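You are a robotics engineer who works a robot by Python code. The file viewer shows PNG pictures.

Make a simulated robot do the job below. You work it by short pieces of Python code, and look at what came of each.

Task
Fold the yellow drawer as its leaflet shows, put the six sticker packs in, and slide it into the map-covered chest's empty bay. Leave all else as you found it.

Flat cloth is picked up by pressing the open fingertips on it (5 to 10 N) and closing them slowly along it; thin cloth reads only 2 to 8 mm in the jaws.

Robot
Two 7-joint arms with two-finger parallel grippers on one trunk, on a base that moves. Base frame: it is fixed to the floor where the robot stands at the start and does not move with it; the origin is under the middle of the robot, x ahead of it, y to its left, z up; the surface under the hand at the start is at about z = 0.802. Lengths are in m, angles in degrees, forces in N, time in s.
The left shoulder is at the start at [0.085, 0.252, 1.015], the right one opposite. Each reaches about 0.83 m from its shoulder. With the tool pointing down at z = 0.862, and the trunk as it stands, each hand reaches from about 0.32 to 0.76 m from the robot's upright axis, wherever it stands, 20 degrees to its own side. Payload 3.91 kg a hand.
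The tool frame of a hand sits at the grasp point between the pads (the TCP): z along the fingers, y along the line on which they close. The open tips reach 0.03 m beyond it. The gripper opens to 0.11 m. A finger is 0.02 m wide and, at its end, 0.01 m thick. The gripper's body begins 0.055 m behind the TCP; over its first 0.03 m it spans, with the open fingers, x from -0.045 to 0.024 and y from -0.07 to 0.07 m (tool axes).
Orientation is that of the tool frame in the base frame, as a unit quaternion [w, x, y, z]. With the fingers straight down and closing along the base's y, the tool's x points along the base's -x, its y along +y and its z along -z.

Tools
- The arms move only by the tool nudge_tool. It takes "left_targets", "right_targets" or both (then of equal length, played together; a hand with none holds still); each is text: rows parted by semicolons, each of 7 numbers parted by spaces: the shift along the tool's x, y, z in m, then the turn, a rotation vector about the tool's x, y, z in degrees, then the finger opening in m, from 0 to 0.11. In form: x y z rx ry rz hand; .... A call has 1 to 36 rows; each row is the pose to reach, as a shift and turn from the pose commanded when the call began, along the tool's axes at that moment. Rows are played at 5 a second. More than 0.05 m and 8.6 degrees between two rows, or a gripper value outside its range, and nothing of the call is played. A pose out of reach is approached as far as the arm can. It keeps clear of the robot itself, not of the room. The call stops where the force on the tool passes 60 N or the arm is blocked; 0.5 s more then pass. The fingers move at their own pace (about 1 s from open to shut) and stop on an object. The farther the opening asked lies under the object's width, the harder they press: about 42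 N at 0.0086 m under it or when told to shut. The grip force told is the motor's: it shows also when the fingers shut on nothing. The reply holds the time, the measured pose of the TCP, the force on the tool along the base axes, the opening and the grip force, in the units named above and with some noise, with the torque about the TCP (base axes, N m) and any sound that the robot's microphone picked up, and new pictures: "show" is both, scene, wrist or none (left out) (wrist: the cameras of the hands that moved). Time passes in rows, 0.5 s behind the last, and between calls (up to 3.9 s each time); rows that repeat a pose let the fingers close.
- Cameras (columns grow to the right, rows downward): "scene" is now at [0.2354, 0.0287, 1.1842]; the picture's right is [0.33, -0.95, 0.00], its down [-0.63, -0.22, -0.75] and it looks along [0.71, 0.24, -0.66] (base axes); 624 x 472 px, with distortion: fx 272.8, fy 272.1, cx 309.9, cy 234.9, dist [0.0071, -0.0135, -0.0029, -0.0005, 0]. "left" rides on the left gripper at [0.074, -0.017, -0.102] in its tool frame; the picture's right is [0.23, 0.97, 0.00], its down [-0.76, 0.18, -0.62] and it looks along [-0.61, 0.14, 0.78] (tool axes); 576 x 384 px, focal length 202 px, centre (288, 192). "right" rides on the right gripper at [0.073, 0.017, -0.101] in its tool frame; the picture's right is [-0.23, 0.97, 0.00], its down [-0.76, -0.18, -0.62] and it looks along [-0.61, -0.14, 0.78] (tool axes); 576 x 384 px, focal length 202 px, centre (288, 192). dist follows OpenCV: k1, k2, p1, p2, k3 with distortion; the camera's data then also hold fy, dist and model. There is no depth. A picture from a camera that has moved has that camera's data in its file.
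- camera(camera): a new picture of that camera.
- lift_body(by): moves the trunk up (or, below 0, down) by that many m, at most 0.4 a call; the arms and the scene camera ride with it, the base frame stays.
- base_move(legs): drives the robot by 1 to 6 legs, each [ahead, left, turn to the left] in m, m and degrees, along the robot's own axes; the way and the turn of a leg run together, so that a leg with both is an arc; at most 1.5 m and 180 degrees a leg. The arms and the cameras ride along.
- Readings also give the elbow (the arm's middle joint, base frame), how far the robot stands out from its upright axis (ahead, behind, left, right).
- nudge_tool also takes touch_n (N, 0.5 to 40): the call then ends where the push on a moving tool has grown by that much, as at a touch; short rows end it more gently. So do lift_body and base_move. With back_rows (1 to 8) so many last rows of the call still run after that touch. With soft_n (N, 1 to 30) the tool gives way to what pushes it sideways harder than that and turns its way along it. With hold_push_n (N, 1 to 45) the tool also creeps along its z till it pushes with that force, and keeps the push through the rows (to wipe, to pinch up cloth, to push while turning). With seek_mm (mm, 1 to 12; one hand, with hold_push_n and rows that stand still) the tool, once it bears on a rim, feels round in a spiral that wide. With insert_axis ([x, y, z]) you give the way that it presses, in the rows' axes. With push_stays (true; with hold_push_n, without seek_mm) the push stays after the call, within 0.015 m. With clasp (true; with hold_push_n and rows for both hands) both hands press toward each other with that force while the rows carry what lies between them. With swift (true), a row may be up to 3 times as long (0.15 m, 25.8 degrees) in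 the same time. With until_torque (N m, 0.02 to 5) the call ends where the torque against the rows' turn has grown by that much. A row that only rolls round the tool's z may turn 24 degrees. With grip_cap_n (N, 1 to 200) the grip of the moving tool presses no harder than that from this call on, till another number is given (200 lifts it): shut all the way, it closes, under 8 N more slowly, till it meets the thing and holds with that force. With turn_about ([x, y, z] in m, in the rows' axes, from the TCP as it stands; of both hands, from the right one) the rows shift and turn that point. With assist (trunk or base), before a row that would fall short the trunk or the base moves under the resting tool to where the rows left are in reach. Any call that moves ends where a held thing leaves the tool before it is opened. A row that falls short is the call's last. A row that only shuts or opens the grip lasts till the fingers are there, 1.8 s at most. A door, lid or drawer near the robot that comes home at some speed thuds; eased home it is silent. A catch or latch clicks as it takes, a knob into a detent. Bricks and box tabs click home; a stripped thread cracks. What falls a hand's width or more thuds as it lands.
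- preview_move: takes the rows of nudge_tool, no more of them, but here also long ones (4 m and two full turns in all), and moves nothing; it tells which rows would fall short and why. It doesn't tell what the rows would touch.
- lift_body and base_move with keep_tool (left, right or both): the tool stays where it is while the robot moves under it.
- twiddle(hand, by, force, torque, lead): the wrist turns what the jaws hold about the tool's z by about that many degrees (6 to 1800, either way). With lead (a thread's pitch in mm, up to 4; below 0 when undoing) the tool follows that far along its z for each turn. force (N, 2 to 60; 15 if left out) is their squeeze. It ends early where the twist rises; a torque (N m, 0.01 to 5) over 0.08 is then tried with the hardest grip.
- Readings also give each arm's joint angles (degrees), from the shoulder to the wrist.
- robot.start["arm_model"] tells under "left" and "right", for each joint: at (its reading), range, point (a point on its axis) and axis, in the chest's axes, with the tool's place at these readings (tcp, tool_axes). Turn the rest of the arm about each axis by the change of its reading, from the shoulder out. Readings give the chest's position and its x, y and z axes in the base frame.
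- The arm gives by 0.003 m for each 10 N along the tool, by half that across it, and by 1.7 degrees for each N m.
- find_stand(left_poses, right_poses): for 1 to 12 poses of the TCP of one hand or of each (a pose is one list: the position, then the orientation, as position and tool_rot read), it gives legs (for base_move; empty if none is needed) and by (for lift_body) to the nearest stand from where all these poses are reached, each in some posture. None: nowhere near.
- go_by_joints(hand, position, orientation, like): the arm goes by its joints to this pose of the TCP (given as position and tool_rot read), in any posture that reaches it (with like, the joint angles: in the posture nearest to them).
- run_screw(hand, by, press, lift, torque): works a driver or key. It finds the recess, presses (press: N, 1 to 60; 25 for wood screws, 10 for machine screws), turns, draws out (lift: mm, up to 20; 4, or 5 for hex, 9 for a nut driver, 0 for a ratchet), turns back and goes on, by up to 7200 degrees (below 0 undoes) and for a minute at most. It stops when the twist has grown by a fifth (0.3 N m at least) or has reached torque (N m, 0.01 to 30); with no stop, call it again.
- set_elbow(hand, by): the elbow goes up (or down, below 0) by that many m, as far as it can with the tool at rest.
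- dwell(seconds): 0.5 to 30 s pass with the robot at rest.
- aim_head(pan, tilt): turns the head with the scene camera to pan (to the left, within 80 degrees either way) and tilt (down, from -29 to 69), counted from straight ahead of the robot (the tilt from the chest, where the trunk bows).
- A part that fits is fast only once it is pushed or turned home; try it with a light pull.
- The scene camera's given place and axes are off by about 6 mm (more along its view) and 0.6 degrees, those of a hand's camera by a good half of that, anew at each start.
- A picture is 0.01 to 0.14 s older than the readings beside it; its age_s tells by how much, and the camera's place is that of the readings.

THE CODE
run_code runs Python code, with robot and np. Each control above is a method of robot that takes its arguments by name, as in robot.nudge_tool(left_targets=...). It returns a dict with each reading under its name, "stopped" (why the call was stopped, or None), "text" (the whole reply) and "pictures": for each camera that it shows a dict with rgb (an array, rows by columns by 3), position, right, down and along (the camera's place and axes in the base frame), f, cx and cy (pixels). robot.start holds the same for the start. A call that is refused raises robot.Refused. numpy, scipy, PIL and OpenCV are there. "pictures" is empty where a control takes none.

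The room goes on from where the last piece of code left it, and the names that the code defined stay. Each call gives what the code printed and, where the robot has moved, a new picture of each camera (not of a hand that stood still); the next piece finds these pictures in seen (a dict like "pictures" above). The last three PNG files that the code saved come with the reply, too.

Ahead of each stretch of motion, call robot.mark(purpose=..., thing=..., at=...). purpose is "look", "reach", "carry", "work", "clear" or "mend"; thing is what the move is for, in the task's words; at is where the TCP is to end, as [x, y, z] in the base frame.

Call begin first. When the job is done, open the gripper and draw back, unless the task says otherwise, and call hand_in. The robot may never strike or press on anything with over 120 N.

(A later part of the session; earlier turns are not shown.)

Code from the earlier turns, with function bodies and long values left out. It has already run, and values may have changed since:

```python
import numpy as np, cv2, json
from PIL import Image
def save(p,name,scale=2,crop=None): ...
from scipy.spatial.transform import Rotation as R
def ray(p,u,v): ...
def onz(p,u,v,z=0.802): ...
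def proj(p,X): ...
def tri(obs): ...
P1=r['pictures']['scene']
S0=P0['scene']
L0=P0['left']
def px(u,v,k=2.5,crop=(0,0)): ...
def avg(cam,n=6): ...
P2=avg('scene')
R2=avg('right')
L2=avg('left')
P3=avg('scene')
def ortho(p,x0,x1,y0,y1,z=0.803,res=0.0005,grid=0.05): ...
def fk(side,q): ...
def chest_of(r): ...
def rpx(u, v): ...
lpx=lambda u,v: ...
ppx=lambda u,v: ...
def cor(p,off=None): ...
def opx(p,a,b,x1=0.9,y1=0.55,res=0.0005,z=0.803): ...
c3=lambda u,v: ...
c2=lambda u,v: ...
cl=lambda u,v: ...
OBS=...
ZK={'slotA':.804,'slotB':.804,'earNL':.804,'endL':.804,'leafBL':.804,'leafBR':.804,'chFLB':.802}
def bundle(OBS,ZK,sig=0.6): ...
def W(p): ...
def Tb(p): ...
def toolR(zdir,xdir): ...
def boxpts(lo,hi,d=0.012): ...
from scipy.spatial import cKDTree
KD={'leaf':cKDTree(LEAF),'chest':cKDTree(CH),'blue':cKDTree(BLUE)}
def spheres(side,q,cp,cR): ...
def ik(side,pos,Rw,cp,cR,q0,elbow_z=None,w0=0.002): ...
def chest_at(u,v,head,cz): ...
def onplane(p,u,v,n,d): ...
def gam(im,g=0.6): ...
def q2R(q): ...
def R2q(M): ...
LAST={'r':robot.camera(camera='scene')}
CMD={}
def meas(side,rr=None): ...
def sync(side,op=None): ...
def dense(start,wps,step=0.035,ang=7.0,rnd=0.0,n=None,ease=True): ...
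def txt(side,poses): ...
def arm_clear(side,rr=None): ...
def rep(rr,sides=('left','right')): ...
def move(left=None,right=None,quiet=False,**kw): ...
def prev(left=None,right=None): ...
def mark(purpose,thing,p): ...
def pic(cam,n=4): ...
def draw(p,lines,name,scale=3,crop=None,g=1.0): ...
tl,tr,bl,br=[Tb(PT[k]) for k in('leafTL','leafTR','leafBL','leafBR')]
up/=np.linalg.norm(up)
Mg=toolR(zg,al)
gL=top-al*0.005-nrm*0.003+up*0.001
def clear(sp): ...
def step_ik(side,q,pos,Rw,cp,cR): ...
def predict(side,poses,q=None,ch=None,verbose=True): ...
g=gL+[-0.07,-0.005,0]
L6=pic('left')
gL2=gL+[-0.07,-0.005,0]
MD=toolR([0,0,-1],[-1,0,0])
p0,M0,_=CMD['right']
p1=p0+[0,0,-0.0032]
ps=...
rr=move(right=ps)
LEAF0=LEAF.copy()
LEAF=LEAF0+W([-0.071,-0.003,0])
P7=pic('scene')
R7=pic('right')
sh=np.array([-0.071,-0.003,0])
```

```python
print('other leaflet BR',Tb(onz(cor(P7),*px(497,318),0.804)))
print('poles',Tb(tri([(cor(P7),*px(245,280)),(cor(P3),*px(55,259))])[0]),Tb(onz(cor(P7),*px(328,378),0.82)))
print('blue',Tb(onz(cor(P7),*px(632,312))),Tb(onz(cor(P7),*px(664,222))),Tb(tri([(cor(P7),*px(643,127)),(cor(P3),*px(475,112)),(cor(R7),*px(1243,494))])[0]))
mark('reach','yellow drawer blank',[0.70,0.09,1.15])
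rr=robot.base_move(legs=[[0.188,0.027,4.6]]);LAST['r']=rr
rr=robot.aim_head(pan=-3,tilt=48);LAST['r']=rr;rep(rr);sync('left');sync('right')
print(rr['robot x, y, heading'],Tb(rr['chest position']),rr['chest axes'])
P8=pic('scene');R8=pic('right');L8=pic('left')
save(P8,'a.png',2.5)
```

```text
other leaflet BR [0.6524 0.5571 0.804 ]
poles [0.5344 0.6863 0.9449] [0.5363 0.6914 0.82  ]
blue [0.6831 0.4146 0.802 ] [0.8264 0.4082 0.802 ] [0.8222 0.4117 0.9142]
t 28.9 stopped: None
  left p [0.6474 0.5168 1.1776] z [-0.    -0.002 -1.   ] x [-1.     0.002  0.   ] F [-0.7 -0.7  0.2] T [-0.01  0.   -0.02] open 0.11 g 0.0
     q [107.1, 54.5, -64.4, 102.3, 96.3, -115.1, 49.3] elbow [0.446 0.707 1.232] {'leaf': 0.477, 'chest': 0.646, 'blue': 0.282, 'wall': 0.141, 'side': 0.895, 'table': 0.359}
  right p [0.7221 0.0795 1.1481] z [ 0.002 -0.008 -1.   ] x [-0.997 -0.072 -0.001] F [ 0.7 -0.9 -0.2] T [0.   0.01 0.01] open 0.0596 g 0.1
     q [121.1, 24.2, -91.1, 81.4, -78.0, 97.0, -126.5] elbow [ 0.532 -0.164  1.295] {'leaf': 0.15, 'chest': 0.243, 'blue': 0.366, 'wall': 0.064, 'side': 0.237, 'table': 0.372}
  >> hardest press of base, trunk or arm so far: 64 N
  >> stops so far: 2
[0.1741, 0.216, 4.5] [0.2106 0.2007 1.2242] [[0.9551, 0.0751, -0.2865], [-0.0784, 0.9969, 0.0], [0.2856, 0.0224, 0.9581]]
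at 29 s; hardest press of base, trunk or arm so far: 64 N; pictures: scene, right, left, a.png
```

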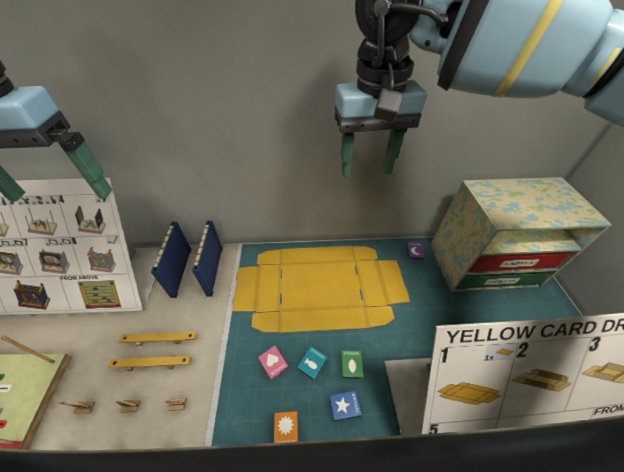

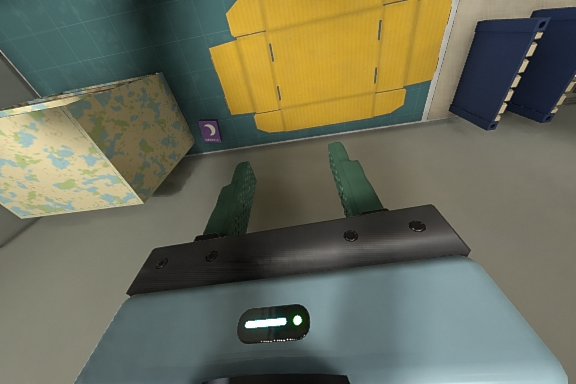

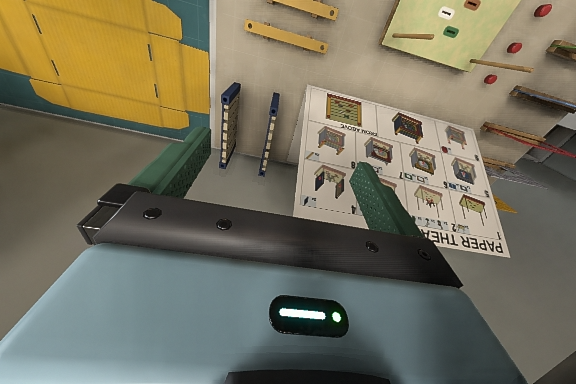

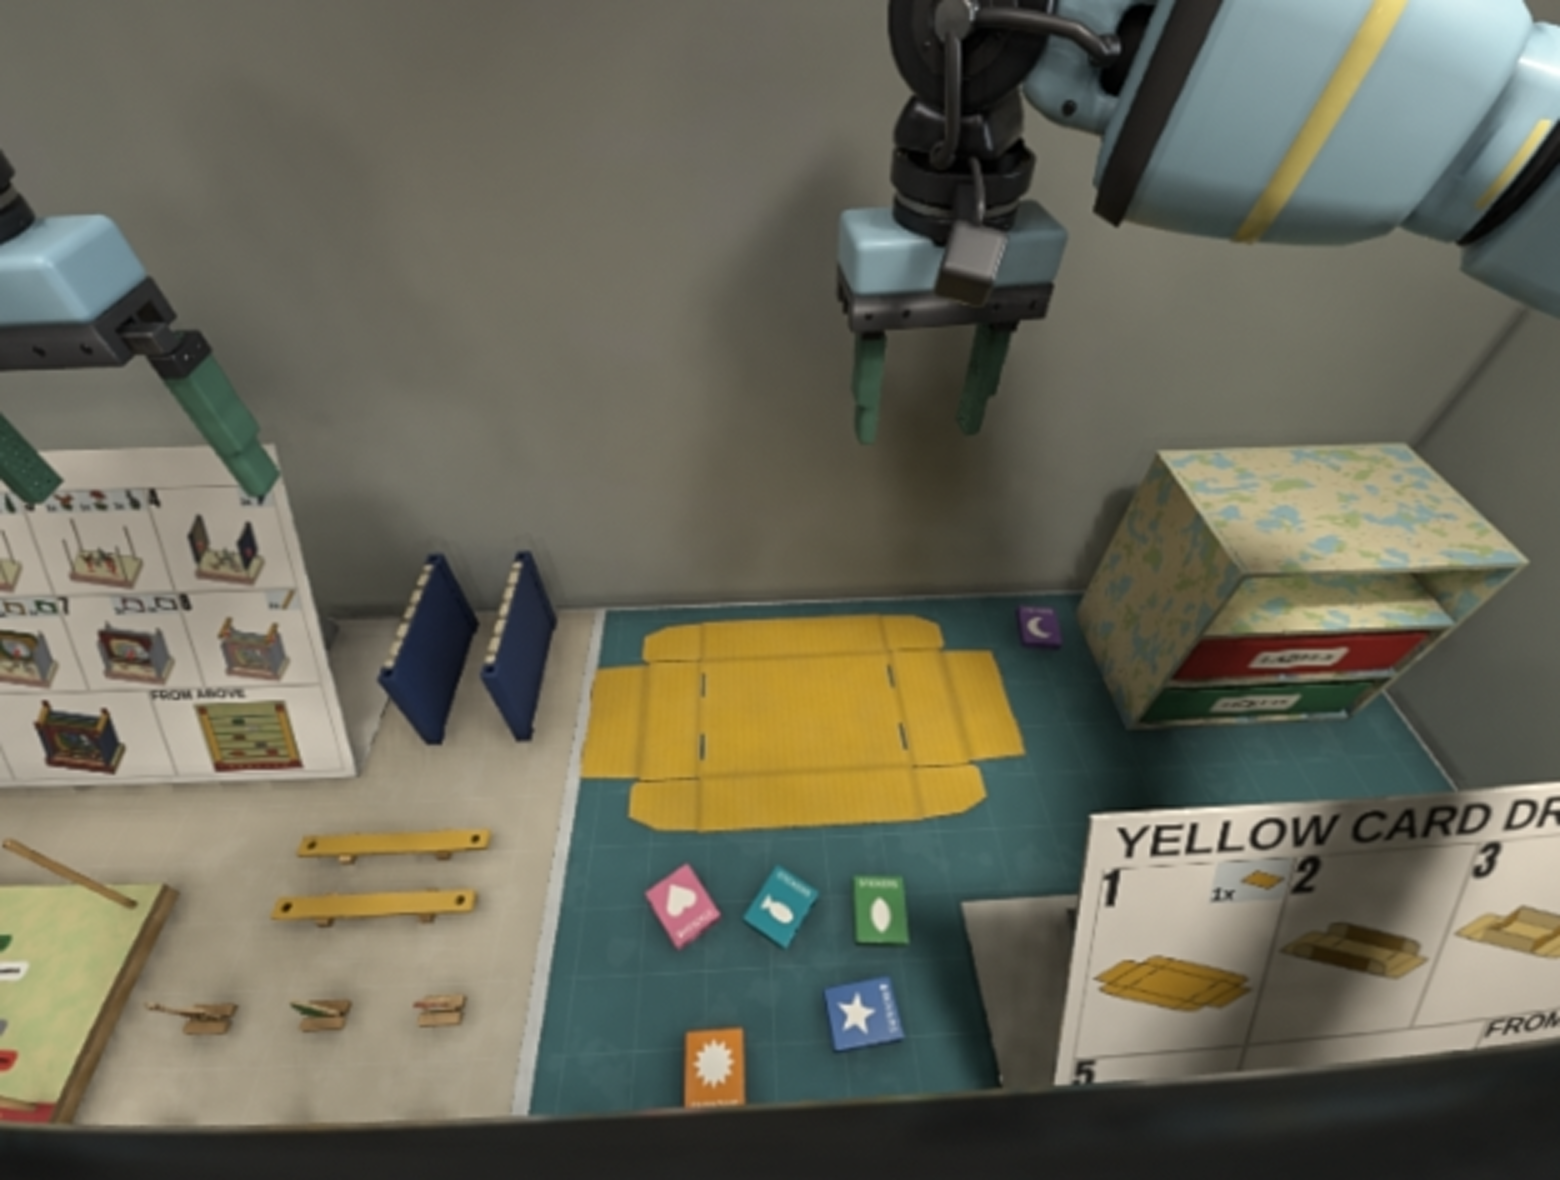

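```python
def orthoT(p,u0,u1,v0,v1,z=0.804,res=0.0005,grid=0.05,c=True,interp=cv2.INTER_CUBIC):
    p=dict(cor(p) if c else p)
    for k_ in('position','right','down','along'): p[k_]=Tb(p[k_])
    return ortho(p,u0,u1,v0,v1,z,res,grid)
U0,U1,V0,V1=0.56,0.86,-0.14,0.40
ref=orthoT(P8,U0,U1,V0,V1,grid=0)
feat={'sLF':(0.735,0.2475),'sLN':(0.665,0.2475),'sRF':(0.735,0.058),'sRN':(0.665,0.058),'eLN':(0.592,0.30),'eLF':(0.808,0.30),'eRN':(0.592,0.005),'eRF':(0.808,0.005),'fRN':(0.641,-0.05),'fRF':(0.757,-0.05),'nLN':(0.636,0.31),'nLF':(0.765,0.31),'nRN':(0.636,-0.003),'nRF':(0.765,-0.003)}
def yel(im): im=im.astype(np.float32);return cv2.GaussianBlur(np.log(im[...,0]+25)-np.log(im[...,2]+25),(0,0),1.5)
VIEWS={'P8':P8,'P7':P7,'P3':P3,'P2':P2,'S0':S0,'P1':P1,'R7':R7,'R8':R8,'R2':R2,'L8':L8,'L6':L6,'L2':L2,'L0':L0}
def match(ref,p,feat,h=34,sr=16,thr=0.93):
    a=yel(ref);b=yel(orthoT(p,U0,U1,V0,V1,grid=0));out={}
    for n,(u,v) in feat.items():
        i,j=int(round((U1-u)/0.0005)),int(round((V1-v)/0.0005));hh=h+(6 if n[0]=='s' else 0)
        t=a[i-hh:i+hh+1,j-hh:j+hh+1];w=b[i-hh-sr:i+hh+sr+1,j-hh-sr:j+hh+sr+1]
        if w.shape!=(2*(hh+sr)+1,)*2: continue
        m=cv2.matchTemplate(w,t,cv2.TM_CCOEFF_NORMED);y,x=np.unravel_index(m.argmax(),m.shape)
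        if m.max()<(thr if n[0]!='s' else 0.75) or min(x,y)==0 or max(x,y)==2*sr: continue
        dx=0.5*(m[y,x-1]-m[y,x+1])/(m[y,x-1]-2*m[y,x]+m[y,x+1]);dy=0.5*(m[y-1,x]-m[y+1,x])/(m[y-1,x]-2*m[y,x]+m[y+1,x])
        uu=U1-(i+y+dy-sr)*0.0005;vv=V1-(j+x+dx-sr)*0.0005
        out[n]=(tuple(proj(cor(p),W([uu,vv,0.804]))[0]),np.array([uu-u,vv-v]))
    return out
OB2={n:[] for n in feat}
for k_,p in VIEWS.items():
    o=match(ref,p,feat);print(k_,len(o),np.round(np.median([x[1] for x in o.values()],0)*1000,1) if o else '')
    for n in o: OB2[n].append((p,o[n][0]))
OBSall={**OBS,**OB2};ZK2={**ZK,**{n:0.804 for n in feat}}
OBSall['chFLT']=OBS['chFLT']+[(P8,px(1242,573)),(P7,px(1330,181))];OBSall['chBLT']=OBS['chBLT']+[(P8,px(1158,451)),(P7,px(1314,69))];OBSall['chFRT']=OBS['chFRT']+[(P8,px(1528,562)),(R7,px(244,612))]
OFF,PT=bundle(OBSall,ZK2,0.5)
Image.fromarray(np.concatenate([orthoT(P8,U0,U1,V0,V1,res=0.0004),orthoT(R8,U0,U1,V0,V1,res=0.0004)])).save('a.png')
```

```text
P8 14 [0. 0.]
P7 14 [-0.8 -0.1]
P3 6 [-1.4 -0.8]
P2 6 [-0.3 -0.4]
S0 6 [-0.3 -0.8]
P1 6 [ 0.2 -0.8]
R7 13 [-1.6 -1.8]
R8 12 [ 1.  -1.3]
R2 9 [-0.5 -1.4]
L8 10 [1.6 2.2]
L6 12 [-0.2  0.6]
L2 9 [ 0.1 -0.7]
L0 5 [-0.5 -0.1]
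slotA [0.7159 0.3041 0.8041] [0.2 0.1 0.1 0.1 0.2 0.1]
slotB [0.6459 0.2982 0.8042] [0.1 0.2 0.1 0.3 0.2 0.2]
earNL [0.5749 0.356  0.8039] [0.4 0.3 0.4 0.5 0.6 0.1]
endL [0.7308 0.4168 0.8041] [0.2 0.2 0.2]
leafBL [0.3919 0.0662 0.8064] [0.3 0.4 1.7 0.4 0.2 0.5]
leafBR [ 0.4269 -0.3558  0.8045] [0.3 0.3 0.7 0.7]
leafTL [0.542  0.0795 1.0682] [1.  0.4 0.3 0.3 0.3 0.3]
leafTR [ 0.5763 -0.3408  1.0684] [0.1 0.2 0.1]
chFLT [ 0.6788 -0.113   1.0239] [0.4 0.2 0.1 0.6 0.7]
chBLT [ 0.8257 -0.1016  1.0242] [0.7 0.1 0.7 0.3 7. ]
chFRT [ 0.6958 -0.3374  1.0249] [0.1 0.6 0.4 0.6]
chFLB [ 0.6782 -0.1144  0.802 ] [0.]
orange [0.3936 0.263  0.8152] [0.4 0.2 0.2 0.5]
star [0.4268 0.1625 0.8151] [0.6 0.4 1.7 1.4 0.2 0.6 0.  0.2]
leafy [0.496  0.1399 0.8145] [0.5 1.  0.2 0.1 0.7 0.5 0.4]
sLF [0.714  0.3067 0.8036] [0.1 0.3 0.3 0.1 0.3 0.3 0.3 0.3 0.1 0.3 0.3]
sLN [0.6442 0.301  0.8038] [0.1 0.1 0.1 0.2 0.1 0.4 0.4 0.4 0.2 0.3 0.3]
sRF [0.7299 0.1168 0.8035] [0.1 0.  0.1 0.4 0.5]
sRN [0.6598 0.111  0.8032] [0.1 0.1 0.7 0.1 0.4 0.5]
eLN [0.5674 0.3478 0.8034] [0.3 0.2 0.3 0.3 0.2 0.5 0.7 0.4 0.6 0.5 0.3 0.2]
eLF [0.782  0.3645 0.8045] [0.1 0.2 0.1 0.1 0.3 0.3 0.5 0.5 0.2 0.3 0.2 0.1]
eRN [0.5916 0.0522 0.803 ] [0.3 0.1 0.6 0.8 0.7 0.8 0.5]
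eRF [0.8063 0.0698 0.804 ] [0.  0.3 0.2 0.4 0.1 0.3 0.3]
fRN [0.6442 0.0013 0.8041] [0.1 0.4 0.3 0.5 0.2 0.1 0.3]
fRF [0.7594 0.0104 0.8044] [0.1 0.4 0.3 0.2 1.2 0.2]
nLN [0.6097 0.3614 0.804 ] [0.2 0.1 0.2 0.4 0.3 0.1 0.8 0.2 0.5 0.1 0.1 0.4]
nLF [0.739  0.3711 0.8037] [0.1 0.1 0.1 0.  0.1 0.3 0.7 0.4 0.2 0.4 0.2 0.2]
nRN [0.635  0.0473 0.8041] [0.3 0.3 0.2 0.4 0.1 0.1 1.2]
nRF [0.765  0.0578 0.8035] [0.2 0.2 0.2 0.2 0.6 0.5 0.5]
scene [ 4.415  -0.261   4.5059] [-0.0269 -0.1383 -0.2364]
left [ 1.6904  5.9573 -6.9557] [0.044  0.4597 0.036 ]
right [ -0.8297  -1.3005 -11.1266] [-0.3473 -0.0906  0.0861]
at 29 s; hardest press of base, trunk or arm so far: 64 N; pictures: a.png
```

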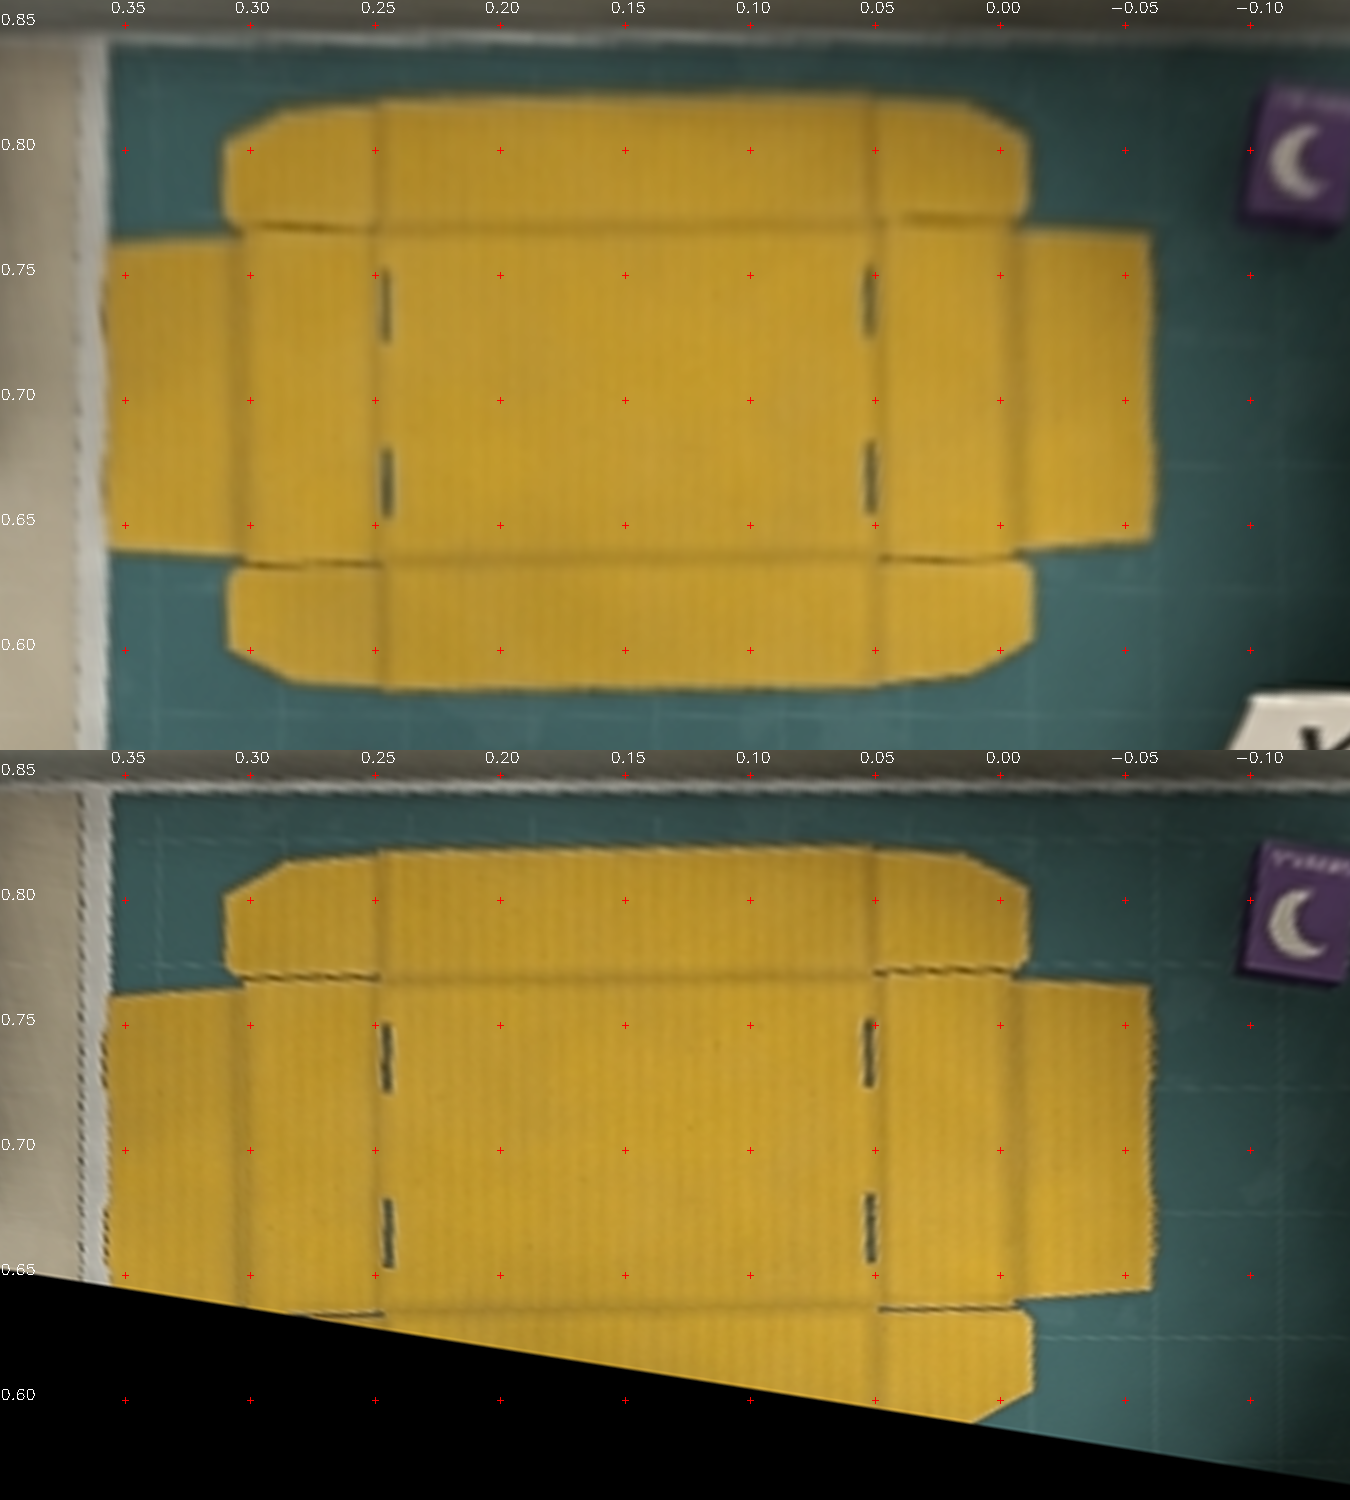

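```python
BLUE=np.array([W(p) for p in boxpts([0.68,0.402,0.802],[0.83,0.49,0.92],0.01)]);KD['blue']=cKDTree(BLUE)
OTH=np.array([W([0.65+0.577*h,v,0.802+h]) for h in np.linspace(0,0.27,20) for v in np.linspace(0.555,1.0,30)]+[W([0.535,v,z]) for v in(0.69,0.85) for z in np.linspace(.8,.95,12)]);KD['other']=cKDTree(OTH)
def Rz(a): return R.from_rotvec([0,0,np.radians(a)]).as_matrix()
BOX={'c':np.array([0.7025,0.149,0.0]),'yaw':0.55}
def B(a,b,z): return BOX['c']+Rz(BOX['yaw'])@np.array([a,b,z])
def BR(z,x): return Rz(BOX['yaw'])@toolR(z,x)
def at(C,M,c,o): return (np.array(C)-M@np.array(c),M,o)
def outline(z=0.804):
    L=[]
    for sa in(1,-1):
        for sb in(1,-1):
            L.append([B(sa*a,sb*b,z) for a,b in[(0.1185,0),(0.1185,0.0985),(0.115,0.136),(0.102,0.161),(0.068,0.161),(0.067,0.101),(0.067,0.153),(0.064,0.157),(0.061,0.2085),(0,0.2085)]])
            L.append([B(sa*a,sb*b,z) for a,b in[(0.066,0),(0.066,0.101),(0,0.101)]])
    return L
MR=BR([0,0,-1],[-1,0,0]);pR=B(0,-0.089,0.855)
tn=np.radians(1.8);ML=BR([np.sin(tn),0,-np.cos(tn)],[0,1,0]);oL=0.09
preL=at(B(-0.1225,0.053,0.826),ML,(0,-oL/2,0.03),oL)
pr=dense(CMD['right'],[(pR,MR,0.09)],n=17)
pl=dense(CMD['left'],[(np.array([0.635,0.26,1.02]),BR([0,0,-1],[-0.4,1,0]),oL),preL],rnd=0.03,n=17)
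predict('right',pr);predict('left',pl);prev(left=pl,right=pr)
```

```text
pred right [  96.   26. -104.   84.  -98.   70. -121.] elbow [ 0.533 -0.174  1.153] err 0.0 {'leaf': 0.037, 'chest': 0.082, 'blue': 0.263, 'other': 0.412, 'wall': 0.066, 'side': 0.216, 'table': 0.098}
pred left [ 83.  13. -91.  91.  65. -84. -10.] elbow [0.535 0.496 1.088] err 0.0 {'leaf': 0.171, 'chest': 0.318, 'blue': 0.124, 'other': 0.175, 'wall': 0.124, 'side': 0.609, 'table': 0.099}
every row is in reach
at 29 s; hardest press of base, trunk or arm so far: 64 N; pictures: scene
```

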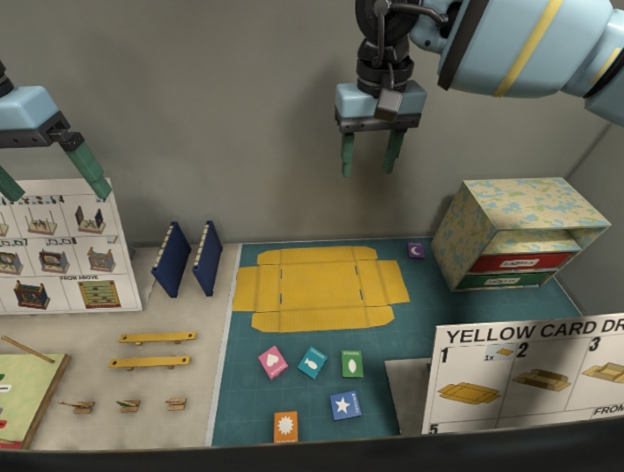

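```python
mark('reach','yellow drawer blank',pR)
rr=robot.set_elbow(hand='right',by=0.045);LAST['r']=rr;rep(rr,['right']);sync('right')
pr=dense(CMD['right'],[(pR,MR,0.09)],n=17)
_,_,mn=predict('right',pr)
if mn['leaf']>0.05:
    rr=move(left=pl,right=pr)
    P9=pic('scene');R9=pic('right');L9=pic('left')
    draw(R9,outline(),'a.png',2.5);draw(L9,outline(),'b.png',2.5)
```

```text
t 30.0 stopped: None
  right p [0.7225 0.0796 1.148 ] z [ 0.002 -0.008 -1.   ] x [-0.997 -0.072 -0.001] F [ 0.3  0.7 -0.3] T [ 0.    0.03 -0.02] open 0.0596 g 0.0
     q [131.3, 22.5, -107.4, 81.3, -66.8, 86.9, -129.7] elbow [ 0.519 -0.152  1.345] {'leaf': 0.179, 'chest': 0.254, 'blue': 0.38, 'other': 0.429, 'wall': 0.064, 'side': 0.245, 'table': 0.381}
  >> hardest press of base, trunk or arm so far: 64 N
  >> stops so far: 2
pred right [ 106.   22. -121.   84.  -87.   59. -120.] elbow [ 0.546 -0.155  1.201] err 0.0 {'leaf': 0.08, 'chest': 0.098, 'blue': 0.263, 'other': 0.412, 'wall': 0.065, 'side': 0.231, 'table': 0.098}
t 34.0 stopped: None
  left p [0.6246 0.1999 0.8569] z [ 0.033  0.    -0.999] x [-0.013  1.    -0.   ] F [-0.1 -0.5  0.2] T [-0.01  0.01  0.  ] open 0.0903 g 0.1
     q [90.0, 11.9, -99.0, 90.3, 71.5, -77.8, -7.4] elbow [0.546 0.493 1.118] {'leaf': 0.171, 'chest': 0.317, 'blue': 0.125, 'other': 0.196, 'wall': 0.138, 'side': 0.608, 'table': 0.098}
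  right p [0.7037 0.0588 0.8551] z [ 0.002 -0.002 -1.   ] x [-1.    -0.018 -0.002] F [-0.1  0.3 -1. ] T [-0.02 -0.05  0.01] open 0.0904 g 0.0
     q [106.5, 22.4, -121.1, 83.8, -86.7, 59.1, -120.4] elbow [ 0.544 -0.157  1.201] {'leaf': 0.081, 'chest': 0.098, 'blue': 0.263, 'other': 0.415, 'wall': 0.086, 'side': 0.243, 'table': 0.098}
  >> left joints allow a turn about the tool's z of: [160.0, -220.0]
  >> right joints allow a turn about the tool's z of: [300.0, -50.0]
  >> hardest press of base, trunk or arm so far: 64 N
  >> stops so far: 2
at 34 s; hardest press of base, trunk or arm so far: 64 N; pictures: scene, right, left, a.png, b.png
```

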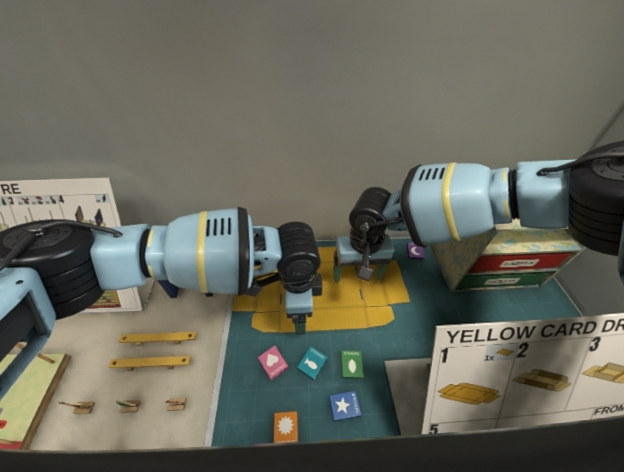

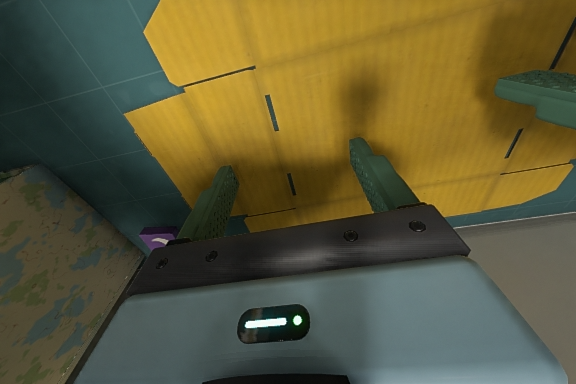

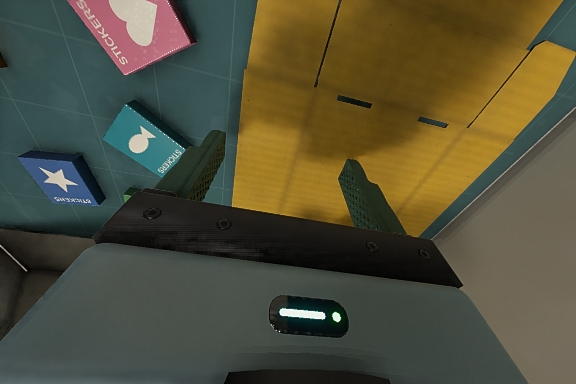

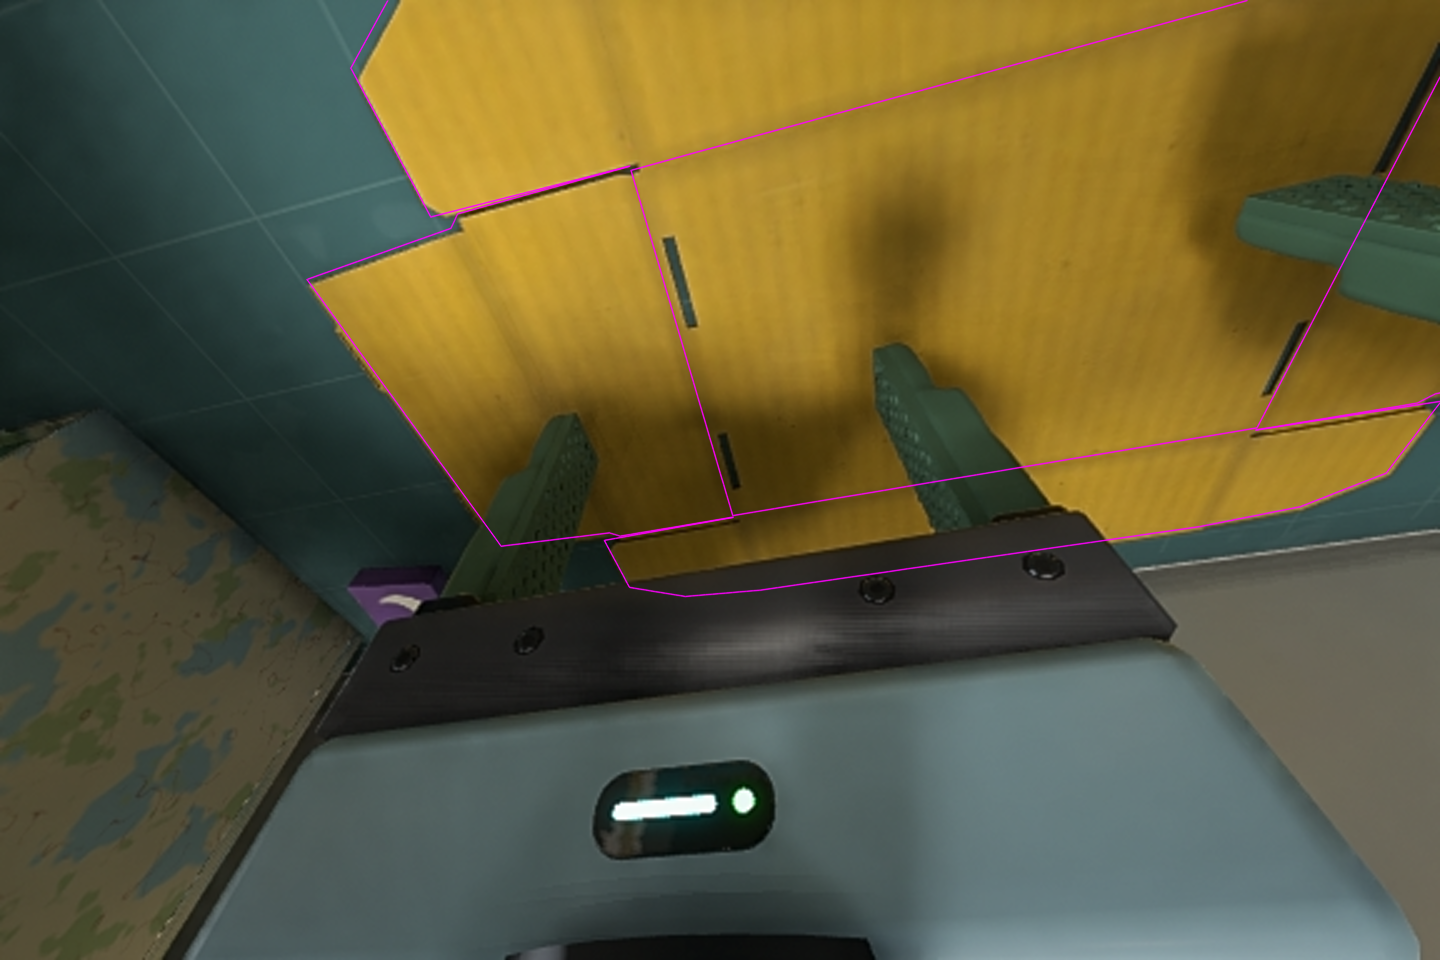

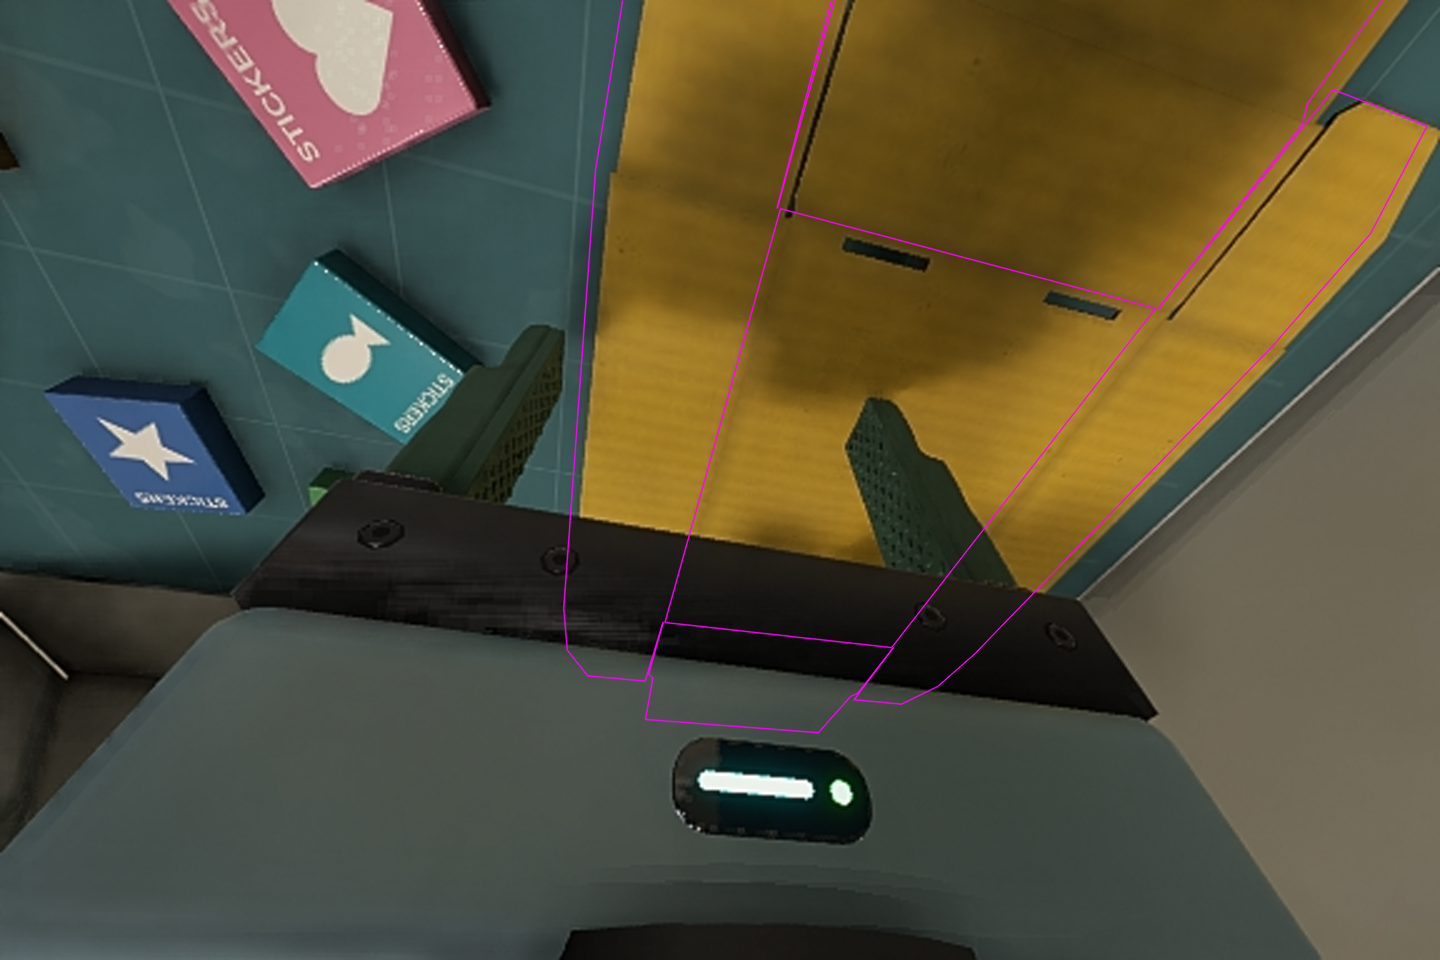

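```python
OBSall['slotA']=OBS['slotA']+[(L9,px(1082,306)),(R9,px(1286,358)),(P8,px(703,685))]
OBSall['slotB']=OBS['slotB']+[(L9,px(886,255)),(P8,px(702,746))]
for k_,p in {'R9':R9,'L9':L9}.items():
    o=match(ref,p,feat);print(k_,{n:(x[1]*1000).round(1) for n,x in o.items()})
    for n in o: OBSall[n].append((p,o[n][0]))
OBSall['chBLT']=OBSall['chBLT'][:4]
ZK3={n:0.8035 for n in ZK2};ZK3['chFLB']=0.802;ZK3['leafBL']=ZK3['leafBR']=0.805
OFF,PT=bundle(OBSall,ZK3,0.5)
def fingers(side,rr=None):
    p,M=meas(side,rr);o=(rr or LAST['r'])[side+'_opening'];L=[]
    for sg in(1,-1):
        L.append([p+M@np.array(c) for c in[(.01,sg*o/2,-.02),(.01,sg*o/2,.03),(-.01,sg*o/2,.03),(-.01,sg*o/2,-.02)]])
        L.append([p+M@np.array(c) for c in[(.01,sg*o/2,.03),(.01,sg*(o/2+.01),.03),(.01,sg*(o/2+.01),0.01)]])
    return L
draw(L9,outline(0.8035)+fingers('left'),'a.png',5,(150,40,470,260),0.7)
draw(R9,outline(0.8035)+fingers('right')+fingers('left'),'b.png',4,(180,30,576,260),0.7)
save(gam(R9['rgb'],.7),'c.png',12,(480,55,576,140))
```

```text
R9 {'sRF': array([ 4. , -0.4]), 'sRN': array([ 3.7, -0.2]), 'eLF': array([2.4, 2.8]), 'eRN': array([ 4.6, -1.9]), 'fRN': array([ 2.8, -0.6]), 'nRN': array([ 2.1, -0.4])}
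L9 {'sLF': array([7.3, 1.1]), 'sLN': array([5.2, 0.8]), 'eLF': array([6.2, 0.7])}
slotA [0.7163 0.3024 0.8051] [0.2 0.7 0.2 0.2 0.2 0.8 0.5 1.  0.2]
slotB [0.6472 0.2962 0.8042] [0.1 0.4 0.2 0.2 0.1 0.1 0.1 0.1]
earNL [0.5765 0.3542 0.8035] [0.4 0.3 0.8 0.6 0.6 0.1]
endL [0.733  0.4154 0.8038] [0.4 0.2 0.2]
leafBL [0.3934 0.0646 0.806 ] [0.2 0.5 1.1 0.8 0.3 0.4]
leafBR [ 0.4275 -0.3563  0.8051] [0.5 0.1 0.5 0.6]
leafTL [0.5436 0.0777 1.0675] [1.2 0.6 0.3 0.3 0.1 0.3]
leafTR [ 0.577  -0.3427  1.0676] [0.1 0.2 0.2]
chFLT [ 0.6802 -0.1151  1.0231] [0.5 0.  0.2 0.5 0.8]
chBLT [ 0.8277 -0.1031  1.0237] [0.5 0.1 0.3 0.7]
chFRT [ 0.6972 -0.3397  1.0239] [0.2 0.6 0.4 0.6]
chFLB [ 0.6799 -0.1155  0.802 ] [0.]
orange [0.3953 0.2611 0.8153] [0.5 0.2 0.2 0.7]
star [0.4284 0.1607 0.8145] [0.4 0.3 1.6 0.7 0.2 0.5 0.1 0.4]
leafy [0.4977 0.1381 0.8137] [0.9 0.9 0.1 0.1 0.6 0.6 0.5]
sLF [0.7164 0.3053 0.8034] [0.3 0.2 0.4 0.2 0.3 0.3 0.5 0.4 0.  0.1 0.6 1.4]
sLN [0.6462 0.2993 0.8033] [0.2 0.1 0.1 0.1 0.4 0.3 0.5 0.5 0.3 0.4 0.4 0. ]
sRF [0.7324 0.1148 0.8029] [0.4 0.2 0.4 0.6 0.5 0.4]
sRN [0.6623 0.1092 0.8024] [0.4 0.3 0.9 0.3 0.3 0.7 0.5]
eLN [0.5692 0.346  0.803 ] [0.3 0.2 0.2 0.3 0.4 0.3 0.7 0.4 0.9 0.5 0.3 0.3]
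eLF [0.7832 0.3627 0.8047] [0.1 0.2 0.2 0.3 0.5 0.4 0.3 0.3 0.5 0.5 0.1 0.1 0.4 0.1]
eRN [0.5946 0.0493 0.8014] [0.8 0.5 1.1 0.4 0.6 1.1 0.7 1.7]
eRF [0.8084 0.068  0.8033] [0.1 0.2 0.2 0.4 0.2 0.4 0.3]
fRN [ 0.6463 -0.0003  0.8033] [0.3 0.3 0.4 0.5 0.2 0.  0.4 0.1]
fRF [0.7613 0.0087 0.8038] [0.1 0.3 0.2 0.2 1.4 0.2]
nLN [0.6115 0.3597 0.8036] [0.2 0.1 0.2 0.3 0.5 0.1 0.8 0.3 0.7 0.1 0.3 0.4]
nLF [0.741  0.3694 0.8034] [0.1 0.1 0.  0.1 0.4 0.2 0.6 0.5 0.3 0.4 0.1 0.2]
nRN [0.6369 0.0459 0.8033] [0.2 0.1 0.2 0.3 0.2 0.1 1.5 0.3]
nRF [0.7672 0.0561 0.8027] [0.3 0.1 0.2 0.4 0.7 0.6 0.5]
scene [6.4963 0.0311 5.7667] [ 0.0759 -0.1609 -0.1817]
left [-0.7147  6.2167 -5.3563] [ 0.0191  0.4746 -0.0002]
right [-3.0059 -1.8573 -9.7255] [-0.5559 -0.0284  0.1585]
at 34 s; hardest press of base, trunk or arm so far: 64 N; pictures: a.png, b.png, c.png
```

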